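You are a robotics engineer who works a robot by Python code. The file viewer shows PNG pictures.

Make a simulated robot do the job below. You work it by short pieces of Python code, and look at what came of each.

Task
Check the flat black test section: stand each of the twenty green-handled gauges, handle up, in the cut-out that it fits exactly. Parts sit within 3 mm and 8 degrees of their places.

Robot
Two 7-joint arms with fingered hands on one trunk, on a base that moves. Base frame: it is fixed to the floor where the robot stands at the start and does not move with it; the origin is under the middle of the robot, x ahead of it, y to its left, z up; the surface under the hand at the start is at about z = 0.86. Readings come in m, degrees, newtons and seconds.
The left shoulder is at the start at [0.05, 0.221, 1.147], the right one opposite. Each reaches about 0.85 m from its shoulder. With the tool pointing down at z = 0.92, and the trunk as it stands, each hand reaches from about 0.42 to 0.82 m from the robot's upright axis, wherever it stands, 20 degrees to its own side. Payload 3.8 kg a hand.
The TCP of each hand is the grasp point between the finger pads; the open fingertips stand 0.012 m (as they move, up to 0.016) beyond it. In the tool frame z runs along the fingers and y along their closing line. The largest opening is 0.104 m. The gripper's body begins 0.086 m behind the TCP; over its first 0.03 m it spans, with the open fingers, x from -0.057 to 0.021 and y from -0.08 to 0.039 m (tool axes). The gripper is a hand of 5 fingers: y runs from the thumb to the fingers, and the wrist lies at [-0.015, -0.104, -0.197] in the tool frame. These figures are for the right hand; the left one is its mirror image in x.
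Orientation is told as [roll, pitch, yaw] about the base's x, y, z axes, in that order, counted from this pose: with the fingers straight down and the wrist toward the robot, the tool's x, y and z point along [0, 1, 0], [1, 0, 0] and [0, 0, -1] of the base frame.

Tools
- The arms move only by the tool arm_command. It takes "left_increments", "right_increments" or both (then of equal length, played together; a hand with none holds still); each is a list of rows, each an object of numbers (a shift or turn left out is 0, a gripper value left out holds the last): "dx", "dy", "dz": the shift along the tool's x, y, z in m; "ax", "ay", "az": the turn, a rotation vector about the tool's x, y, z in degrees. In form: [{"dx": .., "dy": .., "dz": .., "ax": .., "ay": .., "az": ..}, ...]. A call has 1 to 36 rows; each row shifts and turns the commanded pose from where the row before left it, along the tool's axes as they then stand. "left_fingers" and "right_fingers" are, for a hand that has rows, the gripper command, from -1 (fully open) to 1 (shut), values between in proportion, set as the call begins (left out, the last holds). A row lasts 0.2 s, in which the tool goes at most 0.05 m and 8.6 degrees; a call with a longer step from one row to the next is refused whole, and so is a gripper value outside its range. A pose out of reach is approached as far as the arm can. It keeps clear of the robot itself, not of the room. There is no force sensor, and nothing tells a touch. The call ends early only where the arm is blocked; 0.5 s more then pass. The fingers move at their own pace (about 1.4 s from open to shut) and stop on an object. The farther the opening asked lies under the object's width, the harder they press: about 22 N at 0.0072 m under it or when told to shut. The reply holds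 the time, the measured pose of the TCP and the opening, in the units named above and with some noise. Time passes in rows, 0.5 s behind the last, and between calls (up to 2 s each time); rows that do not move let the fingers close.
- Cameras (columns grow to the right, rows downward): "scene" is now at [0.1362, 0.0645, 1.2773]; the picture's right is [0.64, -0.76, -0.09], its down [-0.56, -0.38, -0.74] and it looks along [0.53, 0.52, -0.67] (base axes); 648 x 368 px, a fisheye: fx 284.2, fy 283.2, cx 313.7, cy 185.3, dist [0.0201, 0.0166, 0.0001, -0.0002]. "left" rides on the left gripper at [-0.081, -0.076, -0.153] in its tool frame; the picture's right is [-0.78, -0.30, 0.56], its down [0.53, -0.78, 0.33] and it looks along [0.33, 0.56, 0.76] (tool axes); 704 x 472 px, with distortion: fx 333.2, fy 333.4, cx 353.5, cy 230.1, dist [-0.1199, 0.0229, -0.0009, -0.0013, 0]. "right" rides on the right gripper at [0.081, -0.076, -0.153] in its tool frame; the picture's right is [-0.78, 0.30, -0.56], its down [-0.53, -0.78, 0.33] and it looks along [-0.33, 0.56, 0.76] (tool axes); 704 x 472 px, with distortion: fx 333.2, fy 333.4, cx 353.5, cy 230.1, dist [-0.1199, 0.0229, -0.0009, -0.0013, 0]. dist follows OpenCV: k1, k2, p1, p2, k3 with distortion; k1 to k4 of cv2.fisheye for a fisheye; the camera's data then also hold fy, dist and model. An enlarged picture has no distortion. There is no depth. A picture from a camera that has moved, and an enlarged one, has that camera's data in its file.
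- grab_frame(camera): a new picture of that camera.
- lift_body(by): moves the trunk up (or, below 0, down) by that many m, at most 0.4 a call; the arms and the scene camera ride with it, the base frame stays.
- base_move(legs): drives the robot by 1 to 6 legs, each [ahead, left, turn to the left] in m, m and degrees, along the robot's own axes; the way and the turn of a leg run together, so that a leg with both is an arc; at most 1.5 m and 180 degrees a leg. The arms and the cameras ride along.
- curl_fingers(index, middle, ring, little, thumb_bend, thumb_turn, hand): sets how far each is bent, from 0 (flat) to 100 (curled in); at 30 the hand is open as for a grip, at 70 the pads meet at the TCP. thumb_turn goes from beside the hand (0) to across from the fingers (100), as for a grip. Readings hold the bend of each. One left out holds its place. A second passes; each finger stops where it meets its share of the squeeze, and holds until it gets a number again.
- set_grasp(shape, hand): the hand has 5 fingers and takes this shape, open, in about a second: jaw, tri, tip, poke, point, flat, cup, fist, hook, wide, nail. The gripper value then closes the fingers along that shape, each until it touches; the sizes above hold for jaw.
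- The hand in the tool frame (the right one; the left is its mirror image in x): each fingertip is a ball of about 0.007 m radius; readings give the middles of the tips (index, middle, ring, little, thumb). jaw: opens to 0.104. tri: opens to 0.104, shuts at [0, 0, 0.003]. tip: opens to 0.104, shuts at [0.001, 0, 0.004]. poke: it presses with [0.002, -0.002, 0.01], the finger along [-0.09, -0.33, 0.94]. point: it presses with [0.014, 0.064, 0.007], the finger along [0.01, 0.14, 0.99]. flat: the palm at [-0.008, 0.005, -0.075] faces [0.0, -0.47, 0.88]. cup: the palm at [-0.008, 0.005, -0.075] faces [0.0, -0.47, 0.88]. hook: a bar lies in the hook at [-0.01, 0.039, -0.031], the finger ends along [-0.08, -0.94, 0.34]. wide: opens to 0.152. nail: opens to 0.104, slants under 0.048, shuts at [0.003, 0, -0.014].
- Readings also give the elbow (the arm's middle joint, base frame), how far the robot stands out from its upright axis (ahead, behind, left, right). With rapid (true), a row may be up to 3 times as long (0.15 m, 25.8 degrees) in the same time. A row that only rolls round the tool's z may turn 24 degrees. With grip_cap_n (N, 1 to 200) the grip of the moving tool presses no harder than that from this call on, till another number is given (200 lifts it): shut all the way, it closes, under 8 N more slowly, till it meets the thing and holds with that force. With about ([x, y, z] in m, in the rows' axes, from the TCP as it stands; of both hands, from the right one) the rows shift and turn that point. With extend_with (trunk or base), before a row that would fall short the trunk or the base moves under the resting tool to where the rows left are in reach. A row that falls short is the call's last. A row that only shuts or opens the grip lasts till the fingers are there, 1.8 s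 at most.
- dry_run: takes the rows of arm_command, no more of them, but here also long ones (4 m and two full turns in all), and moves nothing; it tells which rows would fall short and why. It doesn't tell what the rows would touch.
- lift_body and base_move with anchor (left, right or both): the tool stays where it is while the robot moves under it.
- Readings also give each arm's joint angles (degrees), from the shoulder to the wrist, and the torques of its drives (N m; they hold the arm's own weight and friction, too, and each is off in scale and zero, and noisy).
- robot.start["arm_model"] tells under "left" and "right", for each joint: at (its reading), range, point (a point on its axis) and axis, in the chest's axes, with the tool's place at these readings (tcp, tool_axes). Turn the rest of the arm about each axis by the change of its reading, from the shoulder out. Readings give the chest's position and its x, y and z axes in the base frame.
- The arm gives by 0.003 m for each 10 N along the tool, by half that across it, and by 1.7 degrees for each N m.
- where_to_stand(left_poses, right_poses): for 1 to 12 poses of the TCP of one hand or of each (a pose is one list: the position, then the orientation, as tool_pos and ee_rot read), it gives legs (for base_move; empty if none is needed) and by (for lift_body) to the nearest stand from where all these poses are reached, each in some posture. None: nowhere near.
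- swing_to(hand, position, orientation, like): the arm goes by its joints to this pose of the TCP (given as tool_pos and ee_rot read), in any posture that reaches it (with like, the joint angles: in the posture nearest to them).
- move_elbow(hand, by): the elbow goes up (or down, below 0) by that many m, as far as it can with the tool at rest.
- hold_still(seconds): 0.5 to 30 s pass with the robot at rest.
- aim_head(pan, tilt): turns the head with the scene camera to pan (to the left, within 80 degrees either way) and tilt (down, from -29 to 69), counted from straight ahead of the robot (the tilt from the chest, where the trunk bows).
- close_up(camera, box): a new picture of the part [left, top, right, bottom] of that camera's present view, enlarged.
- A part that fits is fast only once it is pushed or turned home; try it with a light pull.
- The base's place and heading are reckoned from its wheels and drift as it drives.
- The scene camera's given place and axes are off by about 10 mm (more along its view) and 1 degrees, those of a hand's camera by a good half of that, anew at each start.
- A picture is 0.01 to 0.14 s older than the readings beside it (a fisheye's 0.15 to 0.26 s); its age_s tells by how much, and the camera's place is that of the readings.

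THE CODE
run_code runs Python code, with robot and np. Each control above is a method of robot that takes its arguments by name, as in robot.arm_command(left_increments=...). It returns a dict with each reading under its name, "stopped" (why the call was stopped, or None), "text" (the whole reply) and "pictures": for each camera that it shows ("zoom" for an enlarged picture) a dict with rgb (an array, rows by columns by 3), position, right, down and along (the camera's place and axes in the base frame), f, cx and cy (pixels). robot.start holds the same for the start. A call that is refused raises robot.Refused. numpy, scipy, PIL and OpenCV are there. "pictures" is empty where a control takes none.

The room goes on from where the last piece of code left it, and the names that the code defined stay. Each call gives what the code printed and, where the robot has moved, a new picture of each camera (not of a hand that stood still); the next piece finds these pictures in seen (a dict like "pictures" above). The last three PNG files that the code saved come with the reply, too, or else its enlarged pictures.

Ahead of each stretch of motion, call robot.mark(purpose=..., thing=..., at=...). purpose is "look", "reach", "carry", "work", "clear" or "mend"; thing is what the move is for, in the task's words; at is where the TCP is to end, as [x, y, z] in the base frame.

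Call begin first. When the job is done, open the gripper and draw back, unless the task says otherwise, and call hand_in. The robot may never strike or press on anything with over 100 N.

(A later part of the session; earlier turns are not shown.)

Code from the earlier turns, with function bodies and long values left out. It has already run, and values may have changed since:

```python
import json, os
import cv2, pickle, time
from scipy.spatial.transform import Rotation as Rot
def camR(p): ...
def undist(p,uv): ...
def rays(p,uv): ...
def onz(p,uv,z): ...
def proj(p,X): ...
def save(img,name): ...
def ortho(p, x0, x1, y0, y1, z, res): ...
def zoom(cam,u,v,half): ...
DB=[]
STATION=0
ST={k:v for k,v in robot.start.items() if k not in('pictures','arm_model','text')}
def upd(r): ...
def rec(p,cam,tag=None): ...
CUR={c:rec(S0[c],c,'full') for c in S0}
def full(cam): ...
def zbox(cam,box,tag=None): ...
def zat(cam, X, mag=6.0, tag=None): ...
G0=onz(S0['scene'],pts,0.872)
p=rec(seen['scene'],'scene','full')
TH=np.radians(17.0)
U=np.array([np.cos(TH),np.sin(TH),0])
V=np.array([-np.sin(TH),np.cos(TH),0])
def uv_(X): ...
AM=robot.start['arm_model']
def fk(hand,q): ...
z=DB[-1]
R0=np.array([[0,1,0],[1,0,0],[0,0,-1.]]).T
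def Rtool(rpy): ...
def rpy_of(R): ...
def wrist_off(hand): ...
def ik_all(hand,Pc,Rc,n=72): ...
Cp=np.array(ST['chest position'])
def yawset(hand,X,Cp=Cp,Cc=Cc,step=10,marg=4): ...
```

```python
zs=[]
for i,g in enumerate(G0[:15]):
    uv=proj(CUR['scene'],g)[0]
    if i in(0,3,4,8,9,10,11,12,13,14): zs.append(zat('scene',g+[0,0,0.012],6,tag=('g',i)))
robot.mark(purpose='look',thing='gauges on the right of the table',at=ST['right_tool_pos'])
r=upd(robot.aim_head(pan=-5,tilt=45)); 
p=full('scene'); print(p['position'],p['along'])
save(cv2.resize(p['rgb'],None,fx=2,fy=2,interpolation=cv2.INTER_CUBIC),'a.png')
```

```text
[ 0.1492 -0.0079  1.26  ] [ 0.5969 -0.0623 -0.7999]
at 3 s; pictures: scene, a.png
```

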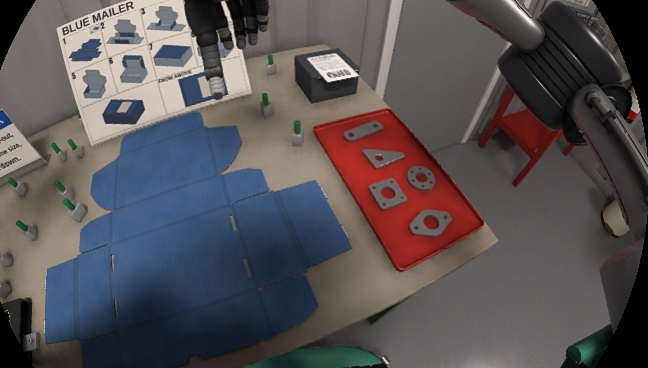

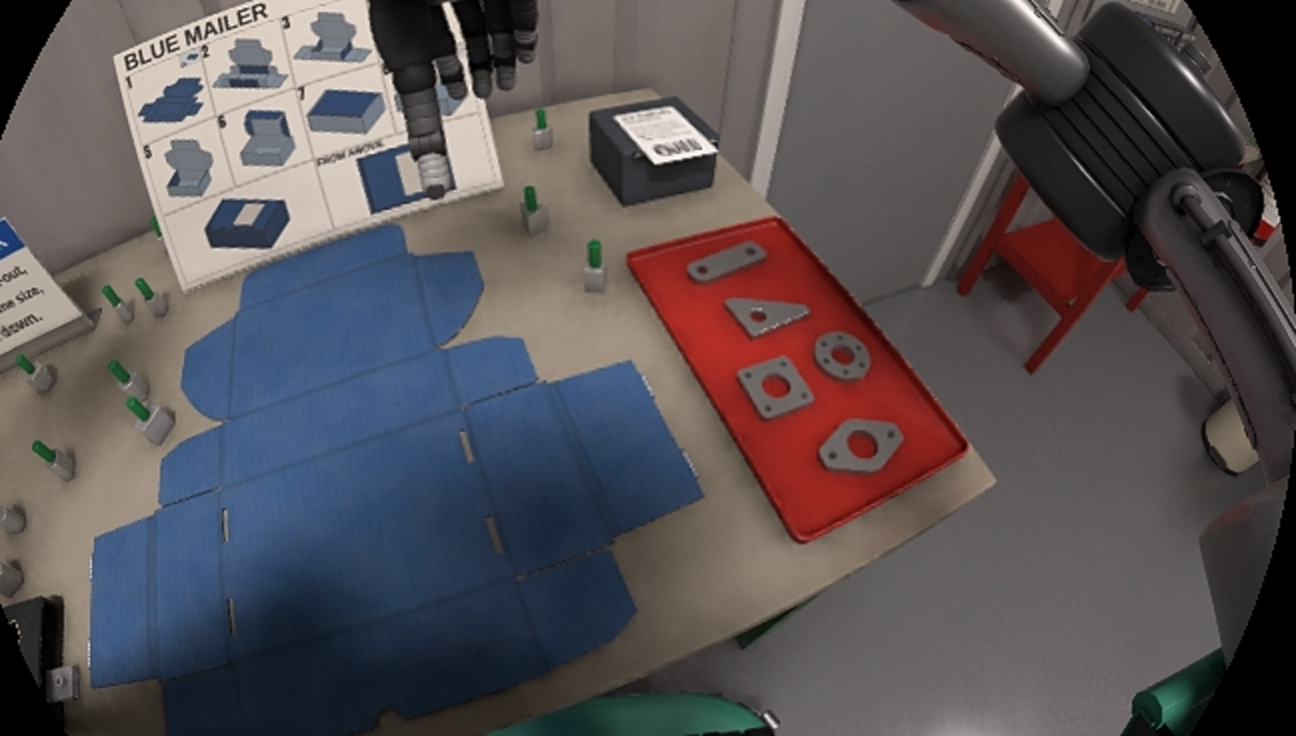

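```python
for i in(8,9,10,11,13,14,15,16,17): zat('scene',G0[i]+[0,0,0.012],6,tag=('g',i))
def drive_to(x,y,hd,**kw):
    global STATION
    x0,y0,h0=ST['robot x, y, heading']; th=np.radians(hd-h0)
    a=np.radians(h0)+th/2; d=np.array([x-x0,y-y0]); s=np.sinc(th/2/np.pi)
    leg=[float((np.cos(a)*d[0]+np.sin(a)*d[1])/s),float((-np.sin(a)*d[0]+np.cos(a)*d[1])/s),float(hd-h0)]
    r=upd(robot.base_move(legs=[leg],**kw)); STATION+=1
    print('leg',np.round(leg,3),'->',r['robot x, y, heading'],r['stopped']); return r
B=-0.12*U+0.33*V
robot.mark(purpose='look',thing='test section',at=list(B+0.307*U+0.414*V+[0,0,1.142]))
upd(robot.aim_head(pan=22,tilt=36))
r=drive_to(B[0],B[1],17.0); print(r['text'])
for c in('scene','left','right'): full(c)
save(cv2.resize(CUR['scene']['rgb'],None,fx=2,fy=2,interpolation=cv2.INTER_CUBIC),'a.png')
```

```text
leg [-0.166  0.311 16.9  ] -> [-0.2111, 0.2826, 16.6] None
t: 7.9
left_tool_pos: [-0.0358, 0.7703, 1.1419]
left_ee_rot: [-0.1, 0.0, 16.8]
left_width: 0.1036
left_shape: jaw
left_bend: [30.0, 30.0, 30.0, 30.0, 30.0, 97.0]
left_fingertips: [[-0.0068, 0.0579, 0.0032], [0.0102, 0.0595, 0.0041], [0.0289, 0.0597, 0.0001], [0.0424, 0.0566, -0.018], [0.0003, -0.059, 0.0019]]
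left_joint angles: [-7.9, 68.1, 72.0, 129.0, 90.3, -111.2, 19.2]
left_joint torques: [5.95, 9.03, 4.59, -1.66, -0.25, 0.57, -0.03]
left_elbow: [-0.3185, 0.7772, 1.0648]
right_tool_pos: [0.2138, 0.4971, 1.0936]
right_ee_rot: [0.0, 0.1, 16.7]
right_width: 0.1037
right_shape: jaw
right_bend: [30.0, 30.0, 30.0, 30.0, 30.0, 97.0]
right_fingertips: [[0.0068, 0.0581, 0.0028], [-0.0111, 0.0592, 0.0043], [-0.0276, 0.0591, -0.0003], [-0.0433, 0.0573, -0.019], [0.0004, -0.0587, 0.0025]]
right_joint angles: [101.4, 9.5, -69.2, 99.1, -122.0, 107.1, -101.6]
right_joint torques: [14.16, 0.72, 7.03, -0.21, -0.67, -0.33, -0.04]
right_elbow: [0.1848, 0.152, 1.1737]
trunk travel left (down, up): [-0.225, 0.231]
robot x, y, heading: [-0.2111, 0.2826, 16.6]
stands out: [0.545, 0.348, 0.566, 0.349]
chest position: [-0.201, 0.2884, 1.1524]
chest axes: [[0.9479, 0.2853, -0.1416], [-0.2881, 0.9576, 0.0009], [0.1358, 0.04, 0.9899]]
head pan, tilt: [22.1, 36.0]
at 8 s; pictures: scene, right, left, a.png
```

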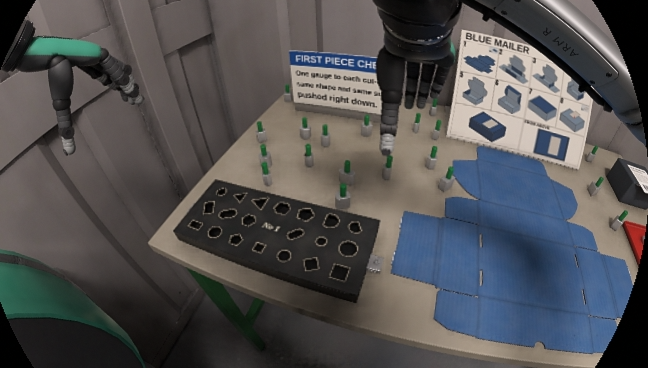

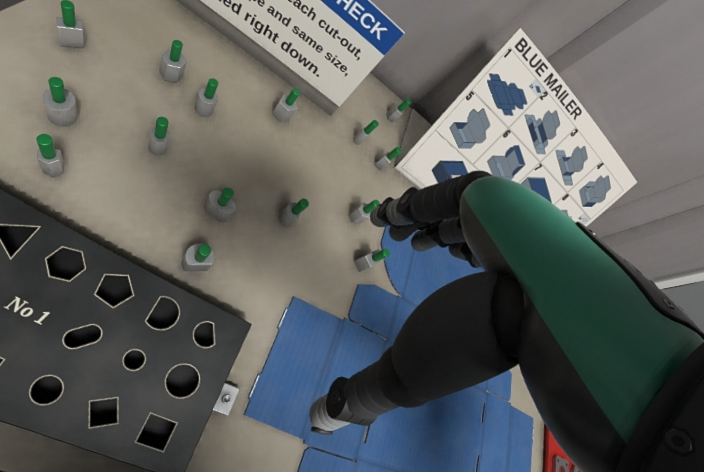

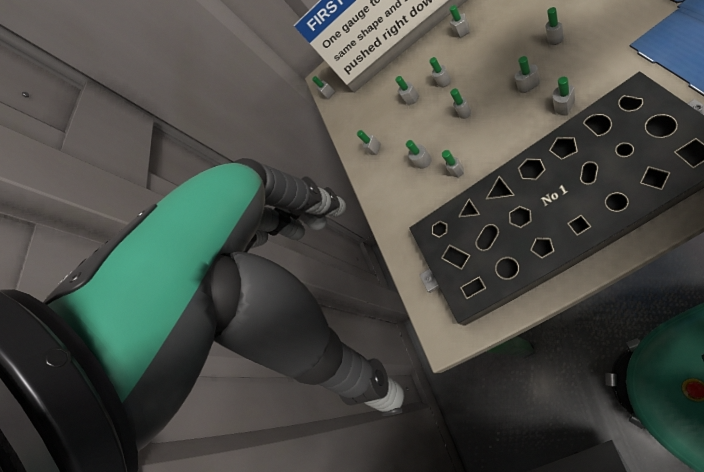

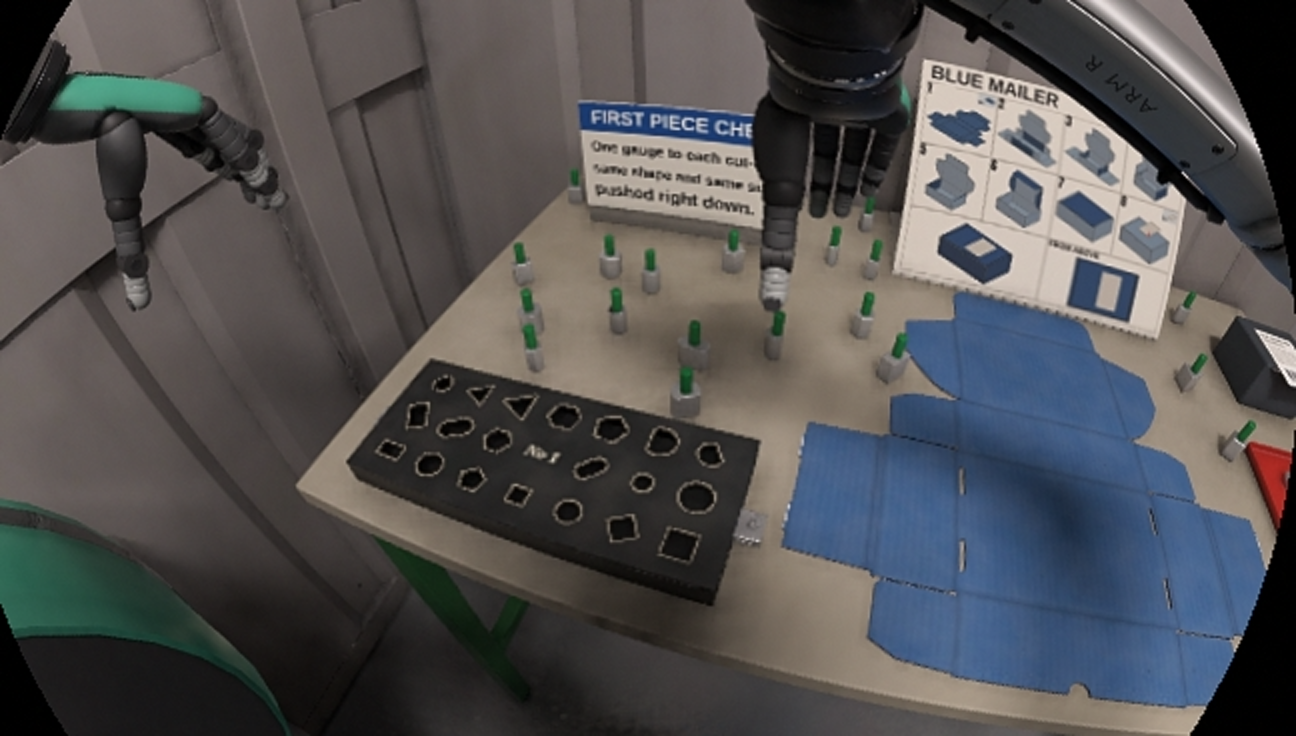

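```python
t0=time.time()
hp=np.array([(443,383),(481,394),(520,406),(564,415),(610,428),(662,440),(709,454),(418,415),(456,426),(497,440),(591,467),(643,482),(696,497),(390,450),(429,464),(472,479),(518,495),(568,511),(622,528),(679,546)])/2
H0=onz(CUR['scene'],hp,0.885); print(uv_(H0))
def visible(cam,X,m=15):
    p=CUR[cam]; c=(np.array(X)-p['position'])@camR(p)
    if c[2]<=0.02 or np.hypot(*c[:2])/c[2]>(2.4 if cam=='scene' else 1.6): return False
    uv=proj(p,X)[0]; Hh,Ww=p['rgb'].shape[:2]
    return m<uv[0]<Ww-m and m<uv[1]<Hh-m
for cam in('scene','left','right'):
    for i,h in enumerate(H0):
        if visible(cam,h,8): zat(cam,h,6,tag=('h',i))
G0=np.vstack([G0,onz(CUR['scene'],[(287.5,97)],0.872)]); print(uv_(G0[-1]))
for cam in('scene','left','right'):
    for i,g in enumerate(G0):
        if visible(cam,g+[0,0,.012],8): zat(cam,g+[0,0,0.012],6,tag=('g',i))
print(time.time()-t0,len(DB))
def pick(kind=None,i=None,cam=None,station=None):
    return [p for p in DB if isinstance(p['tag'],tuple) and (kind is None or p['tag'][0]==kind) and (i is None or p['tag'][1]==i) and (cam is None or p['cam']==cam) and (station is None or p['station']==station)]
def ortho_uv(p,u0,u1,v0,v1,z,res):
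    us=np.arange(u1,u0,-res); vs=np.arange(v1,v0,-res)
    A,Bv=np.meshgrid(us,vs,indexing='ij')
    P=A.reshape(-1,1)*U+Bv.reshape(-1,1)*V+[0,0,z]
    uv=proj(p,P).astype(np.float32)
    return cv2.remap(p['rgb'],uv[:,0].reshape(A.shape),uv[:,1].reshape(A.shape),cv2.INTER_CUBIC)
acc=np.zeros((800,1600,3));
for p in pick('h',cam='scene'):
    o=ortho_uv(p,0.19,0.39,0.36,0.76,0.885,0.00025)[:800,:1600]; m=cv2.erode((o.sum(2)>0).astype(np.uint8),np.ones((9,9)))>0; acc[m]=o[m]
save(acc,'a.png')
```

```text
[[0.33   0.717  0.885 ]
 [0.33   0.6686 0.885 ]
 [0.329  0.6223 0.885 ]
 [0.3328 0.5765 0.885 ]
 [0.3322 0.5294 0.885 ]
 [0.3342 0.4803 0.885 ]
 [0.3323 0.4364 0.885 ]
 [0.2827 0.7158 0.885 ]
 [0.2846 0.6694 0.885 ]
 [0.2839 0.6219 0.885 ]
 [0.2859 0.5277 0.885 ]
 [0.286  0.4801 0.885 ]
 [0.2859 0.4338 0.885 ]
 [0.2348 0.7159 0.885 ]
 [0.236  0.6682 0.885 ]
 [0.2369 0.6205 0.885 ]
 [0.2373 0.5736 0.885 ]
 [0.2382 0.527  0.885 ]
 [0.2386 0.4799 0.885 ]
 [0.238  0.4324 0.885 ]]
[[0.7835 0.7844 0.872 ]]
97.22518706321716 160
at 8 s; pictures: a.png
```

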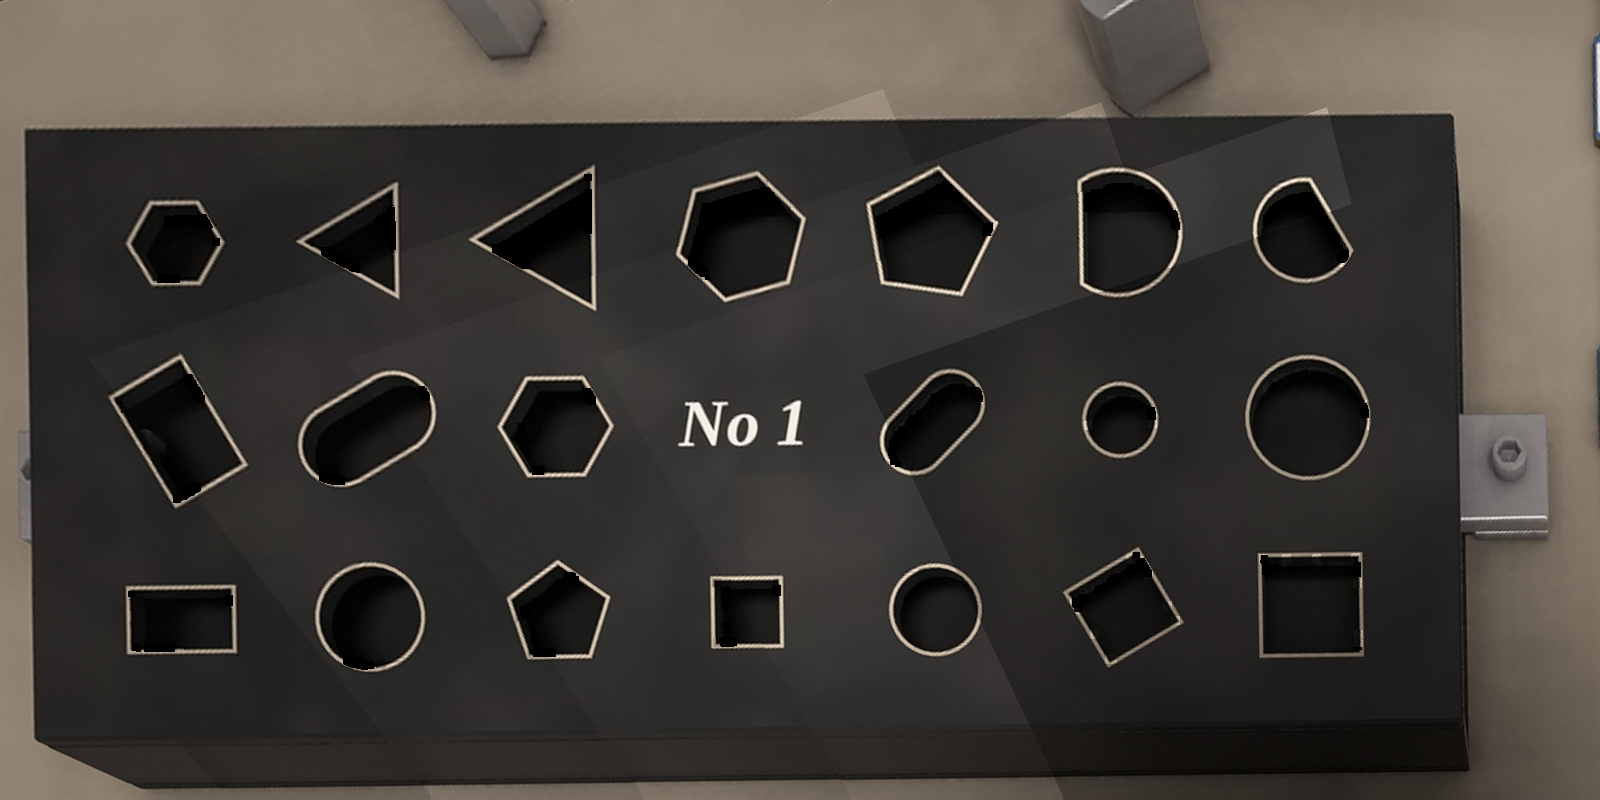

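```python
def crop(p,X,half,size=None):
    uv=proj(p,X)[0]; d=(np.array(X)-p['position'])@np.array(p['along']); s=half*p['f']/d
    size=size or 240; k=2*s/size
    M=np.array([[k,0,uv[0]-s],[0,k,uv[1]-s]])
    return cv2.warpAffine(p['rgb'],M,(size,size),flags=cv2.INTER_CUBIC|cv2.WARP_INVERSE_MAP)
def sheet(ims,n):
    ims=list(ims)
    while len(ims)%n: ims.append(np.zeros_like(ims[0]))
    return np.vstack([np.hstack(ims[i:i+n]) for i in range(0,len(ims),n)])
def lab(im,t):
    im=np.ascontiguousarray(im); cv2.putText(im,str(t),(4,18),0,0.6,(255,255,0),2); return im
ims=[]
for i,g in enumerate(G0):
    for cam,s in(('scene',1),('right',1),('left',1),('scene',0)):
        ps=pick('g',i,cam,s)
        ims.append(lab(crop(ps[0],g+[0,0,0.015],0.04),f'{i} {cam}{s}') if ps else np.zeros((240,240,3),np.uint8))
save(sheet(ims[:40],8),'a.png'); save(sheet(ims[40:],8),'b.png')
```

```text
at 8 s; pictures: a.png, b.png
```

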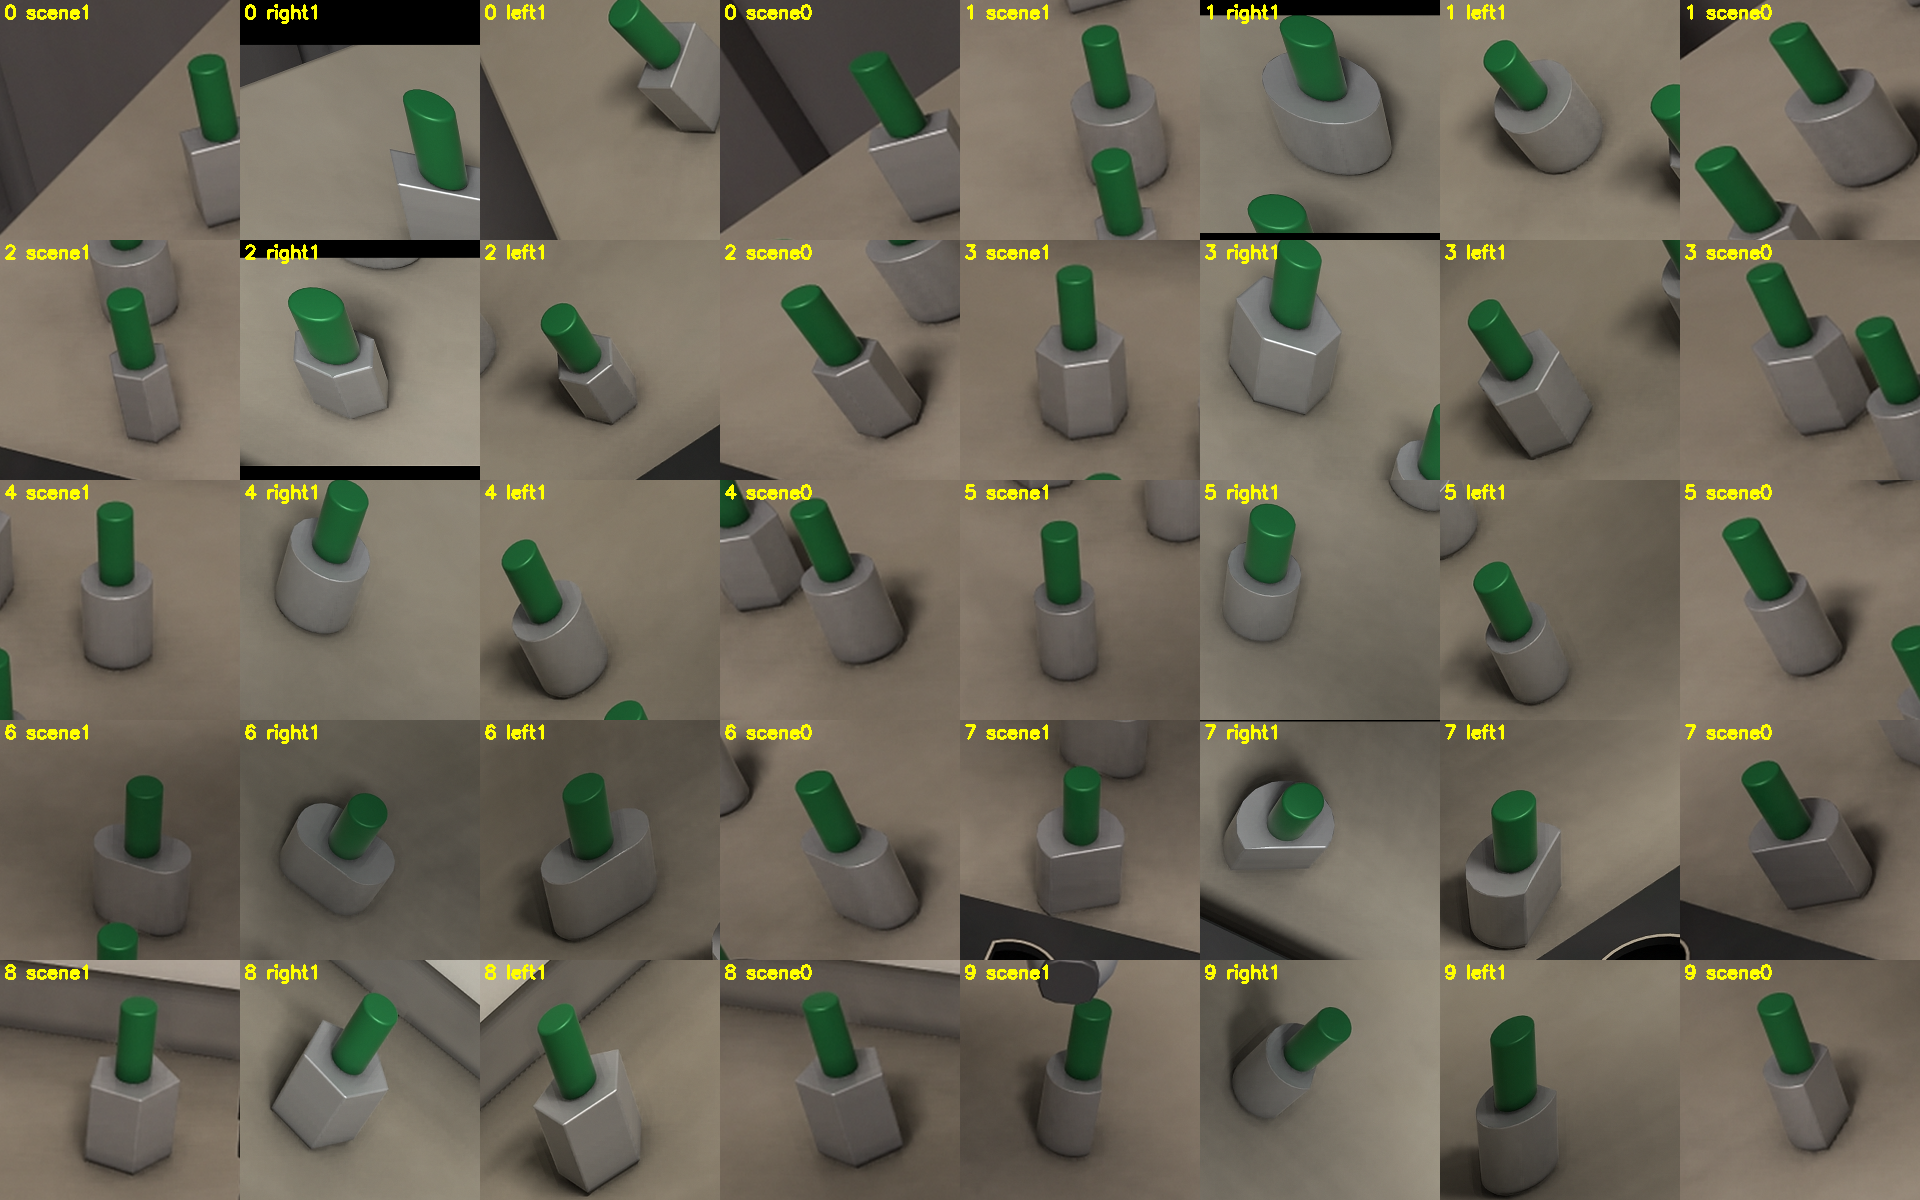

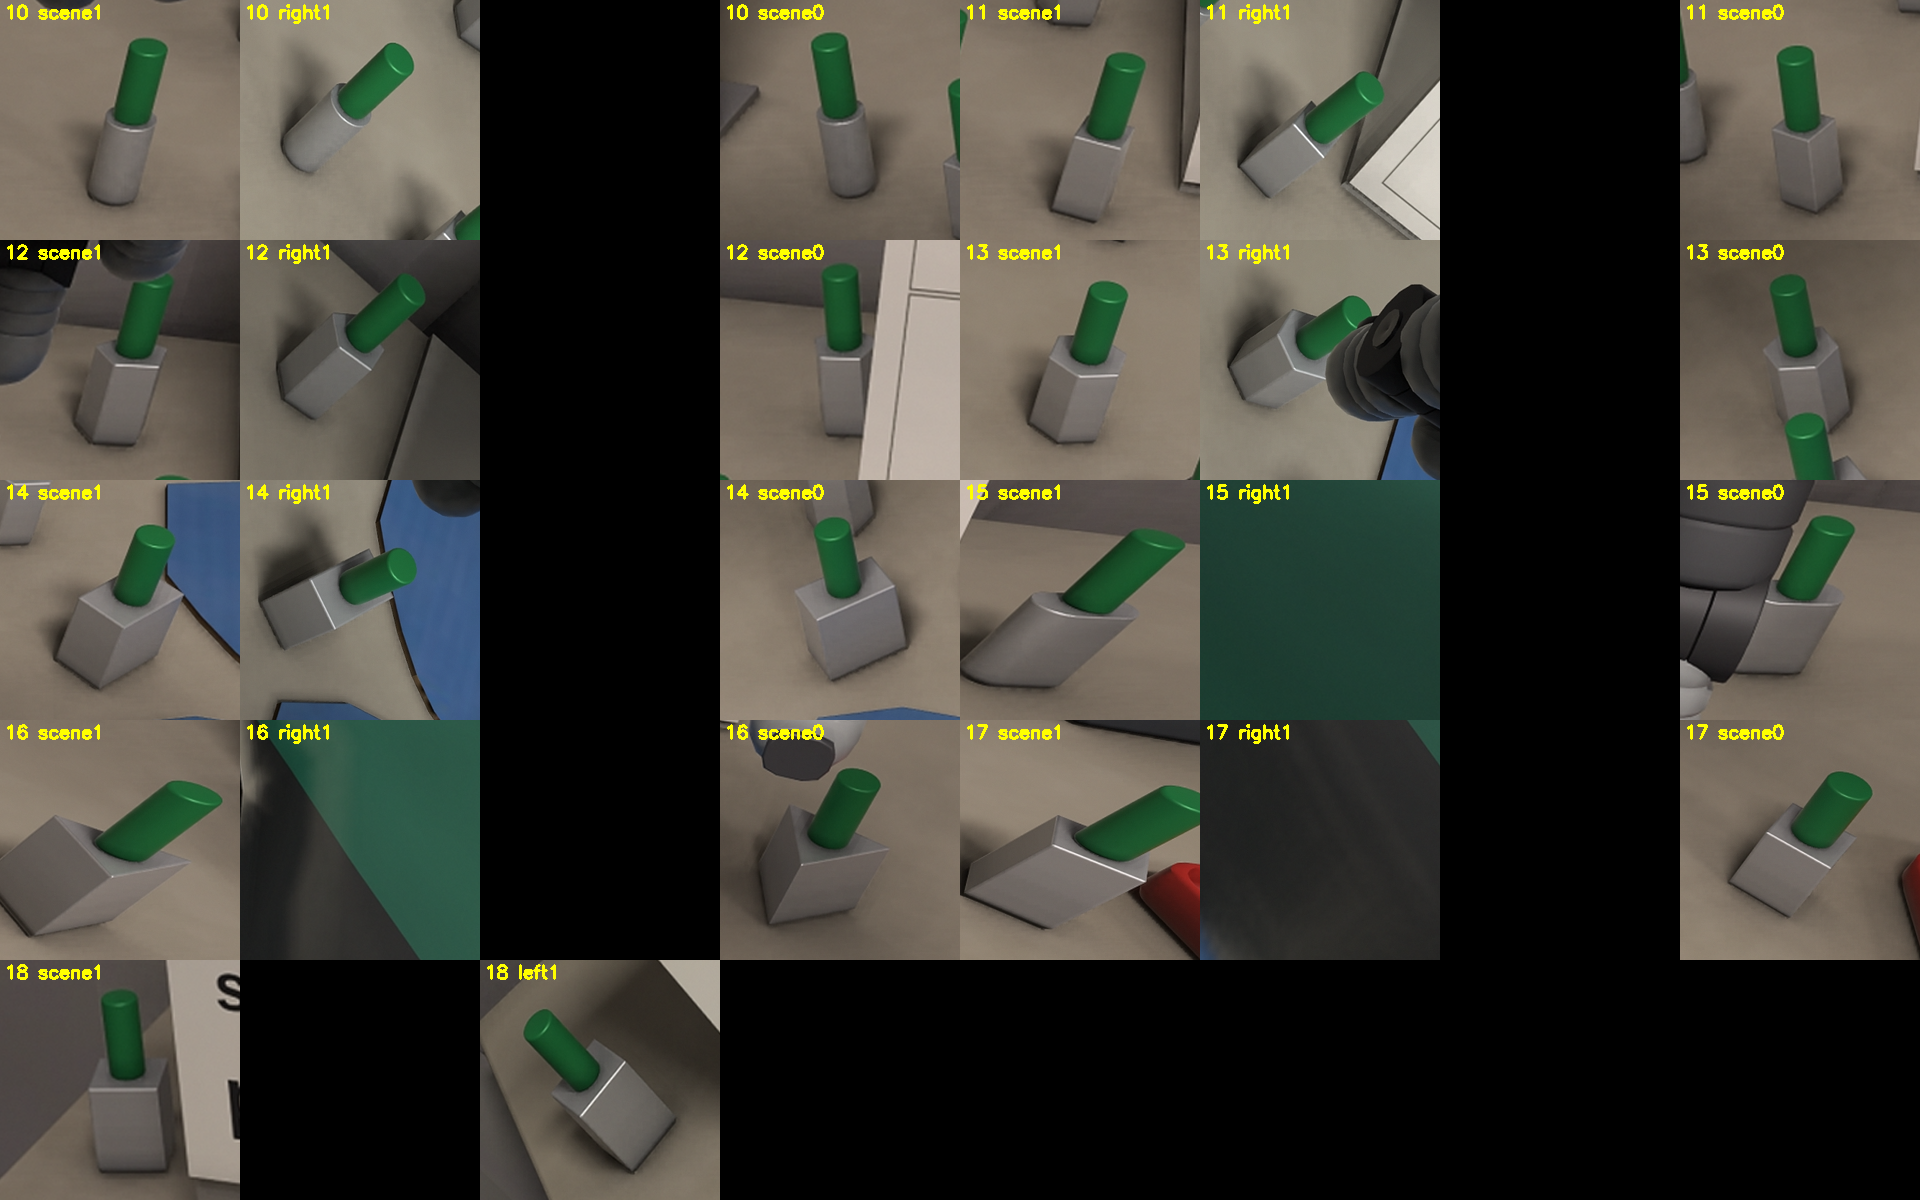

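```python
ims=[]
for i in(19,6,12,18):
    for cam in('right','scene'):
        p=pick('h',i,cam,1)[0]; im=crop(p,H0[i],0.026,480).astype(float)
        ims.append(lab((255*(im/255).clip(0,1)**0.55).astype(np.uint8),f'{i} {cam}'))
save(sheet(ims,4),'a.png')
import scipy; print(scipy.__version__, cv2.__version__, os.cpu_count())
```

```text
1.16.1 4.12.0 2
at 8 s; pictures: a.png
```

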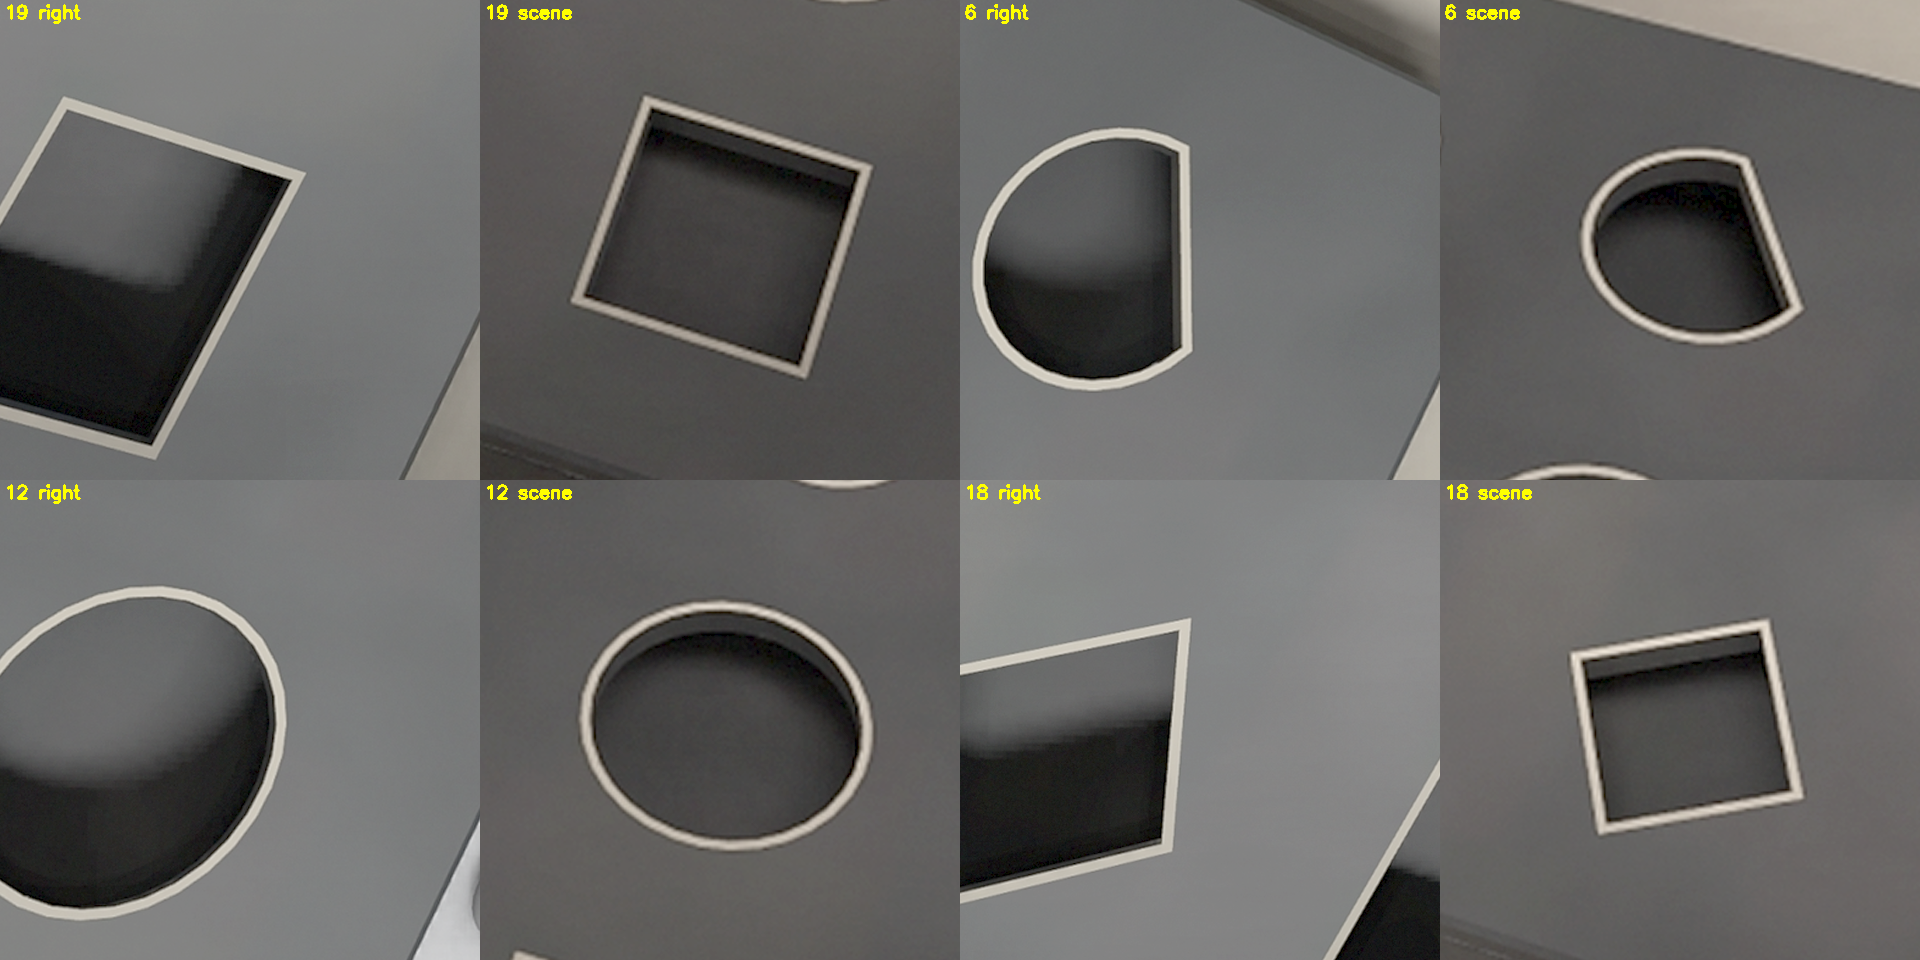

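```python
src=r'''
import numpy as np, cv2
from scipy.spatial.transform import Rotation as Rot
import scipy.sparse as sp_, scipy.sparse.linalg as spl
def rv(w):
    t=np.sqrt(w[0]*w[0]+w[1]*w[1]+w[2]*w[2])
    K=np.array([[0,-w[2],w[1]],[w[2],0,-w[0]],[-w[1],w[0],0]])
    if t<1e-9: return np.eye(3)+K
    return np.eye(3)+np.sin(t)/t*K+(1-np.cos(t))/t/t*(K@K)
def rz(a): c,s=np.cos(a),np.sin(a); return np.array([[c,-s,0],[s,c,0],[0,0,1.]])
SYM={'circ':0,'tri':3,'sq':4,'pent':5,'hex':6,'rect':2,'slot':2,'D':1}
def verts(kind,s):
    if kind in('tri','sq','pent','hex'):
        n=SYM[kind]; a=(np.arange(n)+0.5)*2*np.pi/n; return s[0]/np.cos(np.pi/n)*np.c_[np.cos(a),np.sin(a)]
    if kind=='rect': return np.array([[1,1],[-1,1],[-1,-1],[1,-1.]])*s[:2]
    if kind=='D': h=np.sqrt(s[0]**2-s[1]**2); return np.array([[s[1],h],[s[1],-h]])
    return np.zeros((0,2))
def outline(kind,s,m=0.14,N=60):
    if kind=='circ':
        a=np.arange(N)*2*np.pi/N; n=np.c_[np.cos(a),np.sin(a)]; return s[0]*n,n
    if kind in('tri','sq','pent','hex','rect'):
        v=verts(kind,s); k=len(v); t=np.linspace(m,1-m,N//k)[None,:,None]; w=np.roll(v,-1,0)
        P=(v[:,None]*(1-t)+w[:,None]*t).reshape(-1,2); d=w-v; n=np.c_[d[:,1],-d[:,0]]; n/=np.linalg.norm(n,axis=1,keepdims=True)
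        return P,np.repeat(n,N//k,0)
    if kind=='slot':
        k=N//4; a=np.linspace(-np.pi/2,np.pi/2,k+2)[1:-1]; n=np.c_[np.cos(a),np.sin(a)]; L=s[0]-s[1]
        t=np.linspace(1,-1,k); P=np.vstack([n*s[1]+[L,0],np.c_[t*L,np.full(k,s[1])]]); nn=np.vstack([n,np.tile([0,1.],(k,1))])
        return np.vstack([P,-P]),np.vstack([nn,-nn])
    if kind=='D':
        k=N//3; a0=np.arccos(s[1]/s[0]); a=np.linspace(a0+m*0.8,2*np.pi-a0-m*0.8,2*k); n=np.c_[np.cos(a),np.sin(a)]
        h=s[0]*np.sin(a0); t=np.linspace(-1+1.6*m,1-1.6*m,k)
        return np.vstack([n*s[0],np.c_[np.full(k,s[1]),t*h]]),np.vstack([n,np.tile([1.,0],(k,1))])
def dense(kind,s): return outline(kind,s,0.0,120)[0]
def ortho_R(p):
    R=np.array([p['right'],p['down'],p['along']]).T; u,_,v=np.linalg.svd(R); return u@v
class Prob:
    def __init__(s): s.P={}; s.prior={}
    def add(s,name,val,sig=None,mean=None):
        val=np.array(val,float).ravel(); s.P[name]=val
        s.prior[name]=((val if mean is None else np.array(mean,float)).copy(),np.ones(len(val))*(1e3 if sig is None else np.array(sig,float)))
    def solve(s,groups,free,it=4,verbose=False,c=2.0):
        free=[f for f in dict.fromkeys(free)]; idx={}; n=0
        for f in free: idx[f]=n; n+=len(s.P[f])
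        for k in range(it):
            H=np.zeros((n,n)); b=np.zeros(n); tot=0; cnt=0
            for g in groups:
                dep=[d for d in g.deps if d in idx]
                if not dep or g.n==0: continue
                r=g.res(s.P); w=g.w/(1+(r/(c*g.sig))**2)/g.sig**2
                J=[];I=[]
                for d in dep:
                    v=s.P[d]
                    for j in range(len(v)):
                        if s.prior[d][1][j]<1e-8: continue
                        o=v[j]; v[j]=o+1e-6; J.append((g.res(s.P)-r)/1e-6); v[j]=o; I.append(idx[d]+j)
                if not I: continue
                J=np.array(J); I=np.array(I); H[np.ix_(I,I)]+=(J*w)@J.T; b[I]-=(J*w)@r
                tot+=np.sum(np.minimum(r*r,4)); cnt+=len(r)
            for f in free:
                m,sg=s.prior[f]; I=idx[f]+np.arange(len(m)); sg=np.maximum(sg,1e-9); H[I,I]+=1/sg**2; b[I]-=(s.P[f]-m)/sg**2
            D=1/np.sqrt(np.diag(H)); Hn=H*D*D[:,None]; dx=D*np.linalg.solve(Hn,b*D)
            for f in free: s.P[f]+=dx[idx[f]:idx[f]+len(s.P[f])]
            if verbose: print('it',k,'rms',round(np.sqrt(tot/max(cnt,1)),3),cnt,'step',np.abs(dx).max().round(5))
        C=np.linalg.inv(Hn)*D*D[:,None]; sd=np.sqrt(np.diag(C))
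        s.sd={f:sd[idx[f]:idx[f]+len(s.P[f])] for f in free}; s.rms=np.sqrt(tot/max(cnt,1))
def to_world(P,sta,R,t):
    d=P['sta%d'%sta]; c=P['stc%d'%sta]; Rs=rz(d[2]); return Rs@R, Rs@(t-c)+c+[d[0],d[1],0]
def campose(P,p):
    R=p['_R']; t=p['position']; m=P['cam_'+p['cam']]; v=P[p['view']]
    t=t+R@(m[3:6]+v[3:6]); R=R@rv(m[:3]+v[:3])
    return to_world(P,p['station'],R,t)
def camdeps(p): return ['cam_'+p['cam'],p['view'],'sta%d'%p['station']]
def pj(P,p,X,cp=None):
    R,t=cp or campose(P,p); c=(X-t)@R; k=1+P['cam_'+p['cam']][6]
    return c[:,:2]/c[:,2:]*(p['f']*k)+[p['cx'],p['cy']]
def chans(p):
    im=p['rgb'].astype(np.float32); return im
def profiles(im,uv,n,w,tw=1.5,step=0.5):
    s=np.arange(-w,w+1e-6,step); t=np.c_[-n[:,1],n[:,0]]; acc=0; offs=np.linspace(-tw,tw,5)
    for o in offs:
        q=(uv+o*t)[:,None,:]+s[None,:,None]*n[:,None,:]
        acc=acc+cv2.remap(im,q[...,0].astype(np.float32),q[...,1].astype(np.float32),cv2.INTER_LINEAR,borderMode=cv2.BORDER_REPLICATE)
    return s,acc/len(offs)
def peak(s,sc):
    i=np.clip(sc.argmax(1),1,len(s)-2); k=np.arange(len(sc)); a,b,c=sc[k,i-1],sc[k,i],sc[k,i+1]
    den=a-2*b+c; d=np.where(den<-1e-9,0.5*(a-c)/np.minimum(den,-1e-9),0).clip(-1,1)
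    return s[i]+d*(s[1]-s[0]),b,i,(sc.argmax(1)>0)&(sc.argmax(1)<len(s)-1)
def inimg(p,uv,m=4):
    H,W=p['rgb'].shape[:2]; return (uv[:,0]>m)&(uv[:,0]<W-1-m)&(uv[:,1]>m)&(uv[:,1]<H-1-m)
from scipy.ndimage import gaussian_filter1d as gf
class HoleObs:
    def __init__(g,pr,p,i,kind,w=4,wt=0.15):
        g.p=p; g.i=i; g.kind=kind; g.deps=camdeps(p)+['h%d'%i,'hs%d'%i,'zs','sec']; g.sig=0.3; g.w=wt; g.measure(pr.P,w)
    def pts(g,P,nrm=False):
        o,n=outline(g.kind,P['hs%d'%g.i]); h=P['h%d'%g.i]; R=rz(h[2]); X=np.c_[o,np.zeros(len(o))]@R.T+[h[0],h[1],P['zs'][0]]
        s=P['sec']; X=X+s[:3]+np.cross(s[3:],X-P['secc'])
        if nrm: return X,np.c_[-n[:,1],n[:,0],np.zeros(len(n))]@R.T
        return X
    def measure(g,P,w):
        p=g.p; X,T=g.pts(P,True); cp=campose(P,p); g.n=0
        if ((X-cp[1])@cp[0][:,2]).min()<0.03: return
        uv=pj(P,p,X,cp); k=np.where(inimg(p,uv,w+7))[0]
        if len(k)<8: return
        uv=uv[k]; t=pj(P,p,X[k]+T[k]*1e-4,cp)-uv; t/=np.linalg.norm(t,axis=1,keepdims=True); n=np.c_[-t[:,1],t[:,0]]
        Nn=np.cross(T[k],[0,0,1.]); wp=np.abs(((pj(P,p,X[k]+Nn*0.001,cp)-uv)*n).sum(1)); wm=float(np.median(wp))
        im=p['rgb'].astype(np.float32).mean(2); e=int(np.ceil(wp.max()*0.6+3))
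        s,pf=profiles(im,uv,n,w+e)
        sm=gf(pf,max(1.0,0.3*wm)/0.5,axis=1); core=np.abs(s)<=w
        d,b,i,ok=peak(s[core],sm[:,core])
        # both flanks by their steepest slope
        gr=gf(pf,1.6,axis=1,order=1); rel=s[None,:]-d[:,None]; hw=(wp*0.5+2.0)[:,None]
        d1,b1,_,o1=peak(s,np.where((rel<0.3)&(rel>-hw-1),gr,0)); d2,b2,_,o2=peak(s,np.where((rel>-0.3)&(rel<hw+1),-gr,0))
        wid=d2-d1; d=(d1+d2)/2
        ok&=o1&o2&(b1>5)&(b2>5)&(b>85)&(wid>0.55*wp)&(wid<1.35*wp+1.6)
        if ok.sum()<8: return
        g.k=k[ok]; g.nn=n[ok]; g.m=(uv+n*d[:,None])[ok]; g.n=int(ok.sum()); g.wid=(wid/wp)[ok]; g.wp=wm
    def res(g,P): return ((pj(P,g.p,g.pts(P)[g.k])-g.m)*g.nn).sum(1)
def gpose(P,name):
    g=P[name]; return rv([g[4],g[5],0])@rz(g[3]),np.array([g[0],g[1],g[2]+P['zt'][0]])
def green(im): return (im[...,1]-0.5*(im[...,0]+im[...,2]))
def greenn(im): return green(im)/(im.sum(-1)/3+12)
class GaugeObs:
    """pose param: x,y,dz,yaw,tiltx,tilty of the body's bottom centre"""
    def __init__(g,pr,p,i,kind,pose=None,w=4,body=True,wt=0.15,mask=None):
        g.p=p; g.i=i; g.kind=kind; g.pose=pose or 'g%d'%i; g.body=body; g.mask=mask
        g.deps=camdeps(p)+[g.pose,'gs%d'%i,'gd','zt']+(['go%d'%i] if kind=='D' else []); g.wt=wt; g.measure(pr.P,w)
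    def local(g,P):
        hb,ht,rh,bv=P['gd']; s=P['gs%d'%g.i]; o,n=outline(g.kind,s); v=verts(g.kind,s); off=P['go%d'%g.i][0] if g.kind=='D' else 0
        L=[np.c_[o-n*bv*0,np.full(len(o),hb-bv)],np.c_[o,np.zeros(len(o))]]
        zz=np.linspace(0.12,0.88,10)*hb
        if g.kind=='circ': e=s[0]*g.sd
        elif g.kind=='slot': e=s[1]*g.sd+np.c_[np.sign(g.sd[:,0])*(s[0]-s[1]),[0,0]]
        elif g.kind=='D': e=np.vstack([v,s[0]*g.sd])
        else: e=v
        L.append(np.c_[np.repeat(e,10,0),np.tile(zz,len(e))])
        zz=hb+np.linspace(0.06,0.92,14)*(ht-hb); c=g.circ*rh+[off,0]
        L+=[np.c_[np.repeat(g.hd*rh+[off,0],14,0),np.tile(zz,2)],np.c_[c,np.full(len(c),ht)],np.c_[c,np.full(len(c),hb)]]
        return L,n,e
    def setup(g,P):
        p=g.p; R,t=gpose(P,g.pose); cp=campose(P,p); C=(cp[1]-t)@R; hb,ht,rh,bv=P['gd']; s=P['gs%d'%g.i]
        def tang(r):
            a=np.arctan2(C[1],C[0]); b=np.arccos(min(0.99,r/np.hypot(C[0],C[1]))); return np.array([[np.cos(a+b),np.sin(a+b)],[np.cos(a-b),np.sin(a-b)]])
        g.hd=tang(rh); g.sd=tang(s[1] if g.kind=='slot' else s[0]); a=np.arange(32)*np.pi/16; g.circ=np.c_[np.cos(a),np.sin(a)]
        L,n,e=g.local(P); X=np.vstack(L); typ=np.concatenate([np.full(len(l),k) for k,l in enumerate(L)])
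        tn=np.c_[-n[:,1],n[:,0],np.zeros(len(n))]; tc=np.c_[-g.circ[:,1],g.circ[:,0],np.zeros(32)]; up=np.array([0,0,1.])
        T=np.vstack([tn,tn,np.tile(up,(len(L[2]),1)),np.tile(up,(28,1)),tc,tc])
        def facing(Q,N): d=C[:2]-Q[:,:2]; return (d*N).sum(1)/np.linalg.norm(d,axis=1)
        # vertical edges: seen if a step toward the camera leaves the outline
        o=dense(g.kind,s); on=outline(g.kind,s,0.0,120)[1]; d=C[:2]-e; d/=np.linalg.norm(d,axis=1,keepdims=True)
        q=e+d*0.002; ve=(((q[:,None]-o[None])*on[None]).sum(2).max(1)>-2e-5)&(((e[:,None]-o[None])*on[None]).sum(2).max(1)<1e-4)
        fc=facing(L[4],g.circ)
        vis=np.concatenate([np.ones(len(n),bool),facing(L[1],n)>0.12,np.repeat(ve,10),np.ones(28,bool),fc<-0.15,fc>0.2])
        # hidden by the handle
        D=C-X; a=np.clip(-(X[:,:2]*D[:,:2]).sum(1)/(D[:,:2]**2).sum(1),0,None); zt_=(ht+0.001-X[:,2])/D[:,2]; a=np.minimum(a,zt_)
        vis&=~((typ==0)&(np.linalg.norm(X[:,:2]+a[:,None]*D[:,:2],axis=1)<rh+0.0009))
        if not g.body: vis&=typ>=3
        Xw=X@R.T+t; g.front=np.concatenate([facing(L[0],n),np.zeros(len(X)-len(n))])
        if ((Xw-cp[1])@cp[0][:,2]).min()<0.03: return None
        uv=pj(P,p,Xw,cp); tt=pj(P,p,Xw+(T@R.T)*1e-4,cp)-uv; tt/=np.linalg.norm(tt,axis=1,keepdims=True); nn=np.c_[-tt[:,1],tt[:,0]]
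        cen=pj(P,p,np.c_[np.zeros((len(X),2)),X[:,2]]@R.T+t,cp); nn*=np.sign(((uv-cen)*nn).sum(1)+1e-9)[:,None]
        return uv,nn,typ,vis
    def measure(g,P,w):
        g.n=0; p=g.p; r=g.setup(P)
        if r is None: return
        uv,nn,typ,vis=r; vis=vis&inimg(p,uv,w+4)
        if g.mask is not None and vis.any():
            q=uv[vis].round().astype(int); vis[np.where(vis)[0][g.mask[q[:,1],q[:,0]]>0]]=False
        k=np.where(vis)[0]
        if len(k)<8: return
        uv,nn,typ=uv[k],nn[k],typ[k]; im=p['rgb'].astype(np.float32)
        s,pf=profiles(im,uv,nn,w+4,2.0); core=np.abs(s)<=w; prox=np.exp(-0.5*(s[core]/(0.9*w))**2)
        gr=gf(pf,1.8,axis=1,order=1)*2
        G=-green(gr)[:,core]; L=gr.mean(2); ch=gr[...,0]-gr[...,2]-L*(pf[...,0]-pf[...,2])/(pf.mean(2)+5)
        B=np.sqrt(L**2+(2.0*ch)**2)[:,core]
        sc=np.where((typ>=3)[:,None],G,B)
        d,b,i,ok=peak(s[core],sc*prox+0); i=i+np.argmax(core); kk=np.arange(len(k))
        gi=greenn(pf[kk,np.maximum(i-7,0)]); go=greenn(pf[kk,np.minimum(i+7,len(s)-1)])
        lo=np.minimum(pf[kk,np.maximum(i-7,0)].mean(1),pf[kk,np.minimum(i+7,len(s)-1)].mean(1))
        ok&=np.where(typ>=3,(b>3)&(gi>0.3)&(go<0.2),(b>1.6)&(gi<0.2)&(go<0.2))
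        g.score=float(np.minimum(b,6)[typ<3].mean()) if (typ<3).any() else 0
        if ok.sum()<8: return
        g.k=k[ok]; g.nn=nn[ok]; g.m=(uv+nn*d[:,None])[ok]; g.n=int(ok.sum()); g.typ=typ[ok]; g.str=b[ok]
        g.sig=np.where(g.typ>=3,0.4,0.7)*max(1,w/5); g.w=g.wt*np.where(g.typ>=3,1,np.minimum(g.str/4,1)); g.nvis=len(k)
    def res(g,P):
        R,t=gpose(P,g.pose); X=np.vstack(g.local(P)[0])[g.k]
        return ((pj(P,g.p,X@R.T+t)-g.m)*g.nn).sum(1)
class PtObs:
    def __init__(g,p,fn,deps,uv,sig=1.0):
        g.p=p; g.fn=fn; g.deps=camdeps(p)+deps; g.m=np.array(uv,float); g.sig=sig; g.w=1; g.n=2
    def res(g,P): return (pj(P,g.p,np.atleast_2d(g.fn(P)))[0]-g.m)
'''
open('vis.py','w').write(src); exec(src)
pr=Prob(); P=pr.P
pr.add('cam_scene',np.zeros(7),[.015]*3+[.008,.008,.014,1e-9])
for c in('left','right'): pr.add('cam_'+c,np.zeros(7),[.009]*3+[.005,.005,.008,1e-9])
VIEWS={}
def prep(p):
    if 'view' in p: return p
    p['_R']=ortho_R(p); p['position']=np.array(p['position'],float)
    key=(p['cam'],p['station'],p['st']['t'])
    if key not in VIEWS:
        VIEWS[key]='v%d'%len(VIEWS); pr.add(VIEWS[key],np.zeros(6),[.0006]*3+[.0002]*3)
    p['view']=VIEWS[key]; s=p['station']
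    if 'sta%d'%s not in P:
        pr.add('sta%d'%s,P.get('sta%d'%(s-1),np.zeros(3)) if s>1 else np.zeros(3),[1e-9]*3 if s==1 else [.02,.02,.03]); x,y,_=p['st']['robot x, y, heading']; pr.add('stc%d'%s,[x,y,0])
    return p
for p in DB: prep(p)
print({k:v for k,v in VIEWS.items()})
HK=['hex','tri','tri','hex','pent','D','D','rect','slot','hex','slot','circ','circ','rect','circ','pent','sq','circ','sq','sq']
hpx=[(175,243),(365,240),(553,238),(741,236),(929,235),(1118,232),(1305,230),(178,431),(367,429),(556,426),(932,422),(1120,419),(1308,417),(181,619),(370,616),(559,614),(747,612),(935,609),(1123,607),(1311,604)]
hs=[[10.4],[8.2],[10.2],[14.2],[13.6],[15.8,9.4],[12.8,7.6],[15.9,10.2],[18.2,10.2],[12.3],[15.2,8.2],[9.2],[15.3],[13.4,8.2],[13.3],[10.8],[8.7],[11.2],[10.6],[12.7]]
ha=[0,-90,-90,15,180-6,90,-60,30,-60,0,-45,0,0,90,0,180,0,0,30,0]
pr.add('zs',[0.885],0.02); pr.add('sec',np.zeros(6),1e-9)
for i in range(20):
    X=(0.39-hpx[i][1]*0.00025)*U+(0.76-hpx[i][0]*0.00025)*V
    pr.add('h%d'%i,[X[0],X[1],TH+np.radians(ha[i]+0.6)],[.05,.05,1e-9 if HK[i]=='circ' else .3]); pr.add('hs%d'%i,np.array(hs[i])/1000,.003)
pr.add('secc',np.r_[np.mean([P['h%d'%i][:2] for i in range(20)],0),0.885])
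def draw_holes(p,ids=range(20),im=None):
    im=p['rgb'].copy() if im is None else im
    for i in ids:
        o=dense(HK[i],P['hs%d'%i]); h=P['h%d'%i]; X=np.c_[o,np.zeros(len(o))]@rz(h[2]).T+[h[0],h[1],P['zs'][0]]
        R,t=campose(P,p)
        if ((X-t)@R[:,2]).min()<0.03: continue
        uv=pj(P,p,X)
        if np.abs(uv).max()<5000: cv2.polylines(im,[(uv*16).astype(np.int32)],True,(255,0,0),1,cv2.LINE_AA,4)
    return im
save(np.hstack([draw_holes(pick('h',i,'scene',1)[0]) for i in(8,9,11)]),'a.png')
save(np.vstack([np.hstack([draw_holes(pick('h',i,c,1)[0]) for i in ii]) for c,ii in(('left',(8,9,11)),('right',(3,10,12)))]),'b.png')
```

```text
{('scene', 0, 0.0): 'v0', ('right', 0, 0.0): 'v1', ('left', 0, 0.0): 'v2', ('scene', 0, 1.5): 'v3', ('scene', 0, 3.5): 'v4', ('scene', 1, 7.9): 'v5', ('left', 1, 7.9): 'v6', ('right', 1, 7.9): 'v7'}
at 8 s; pictures: a.png
```

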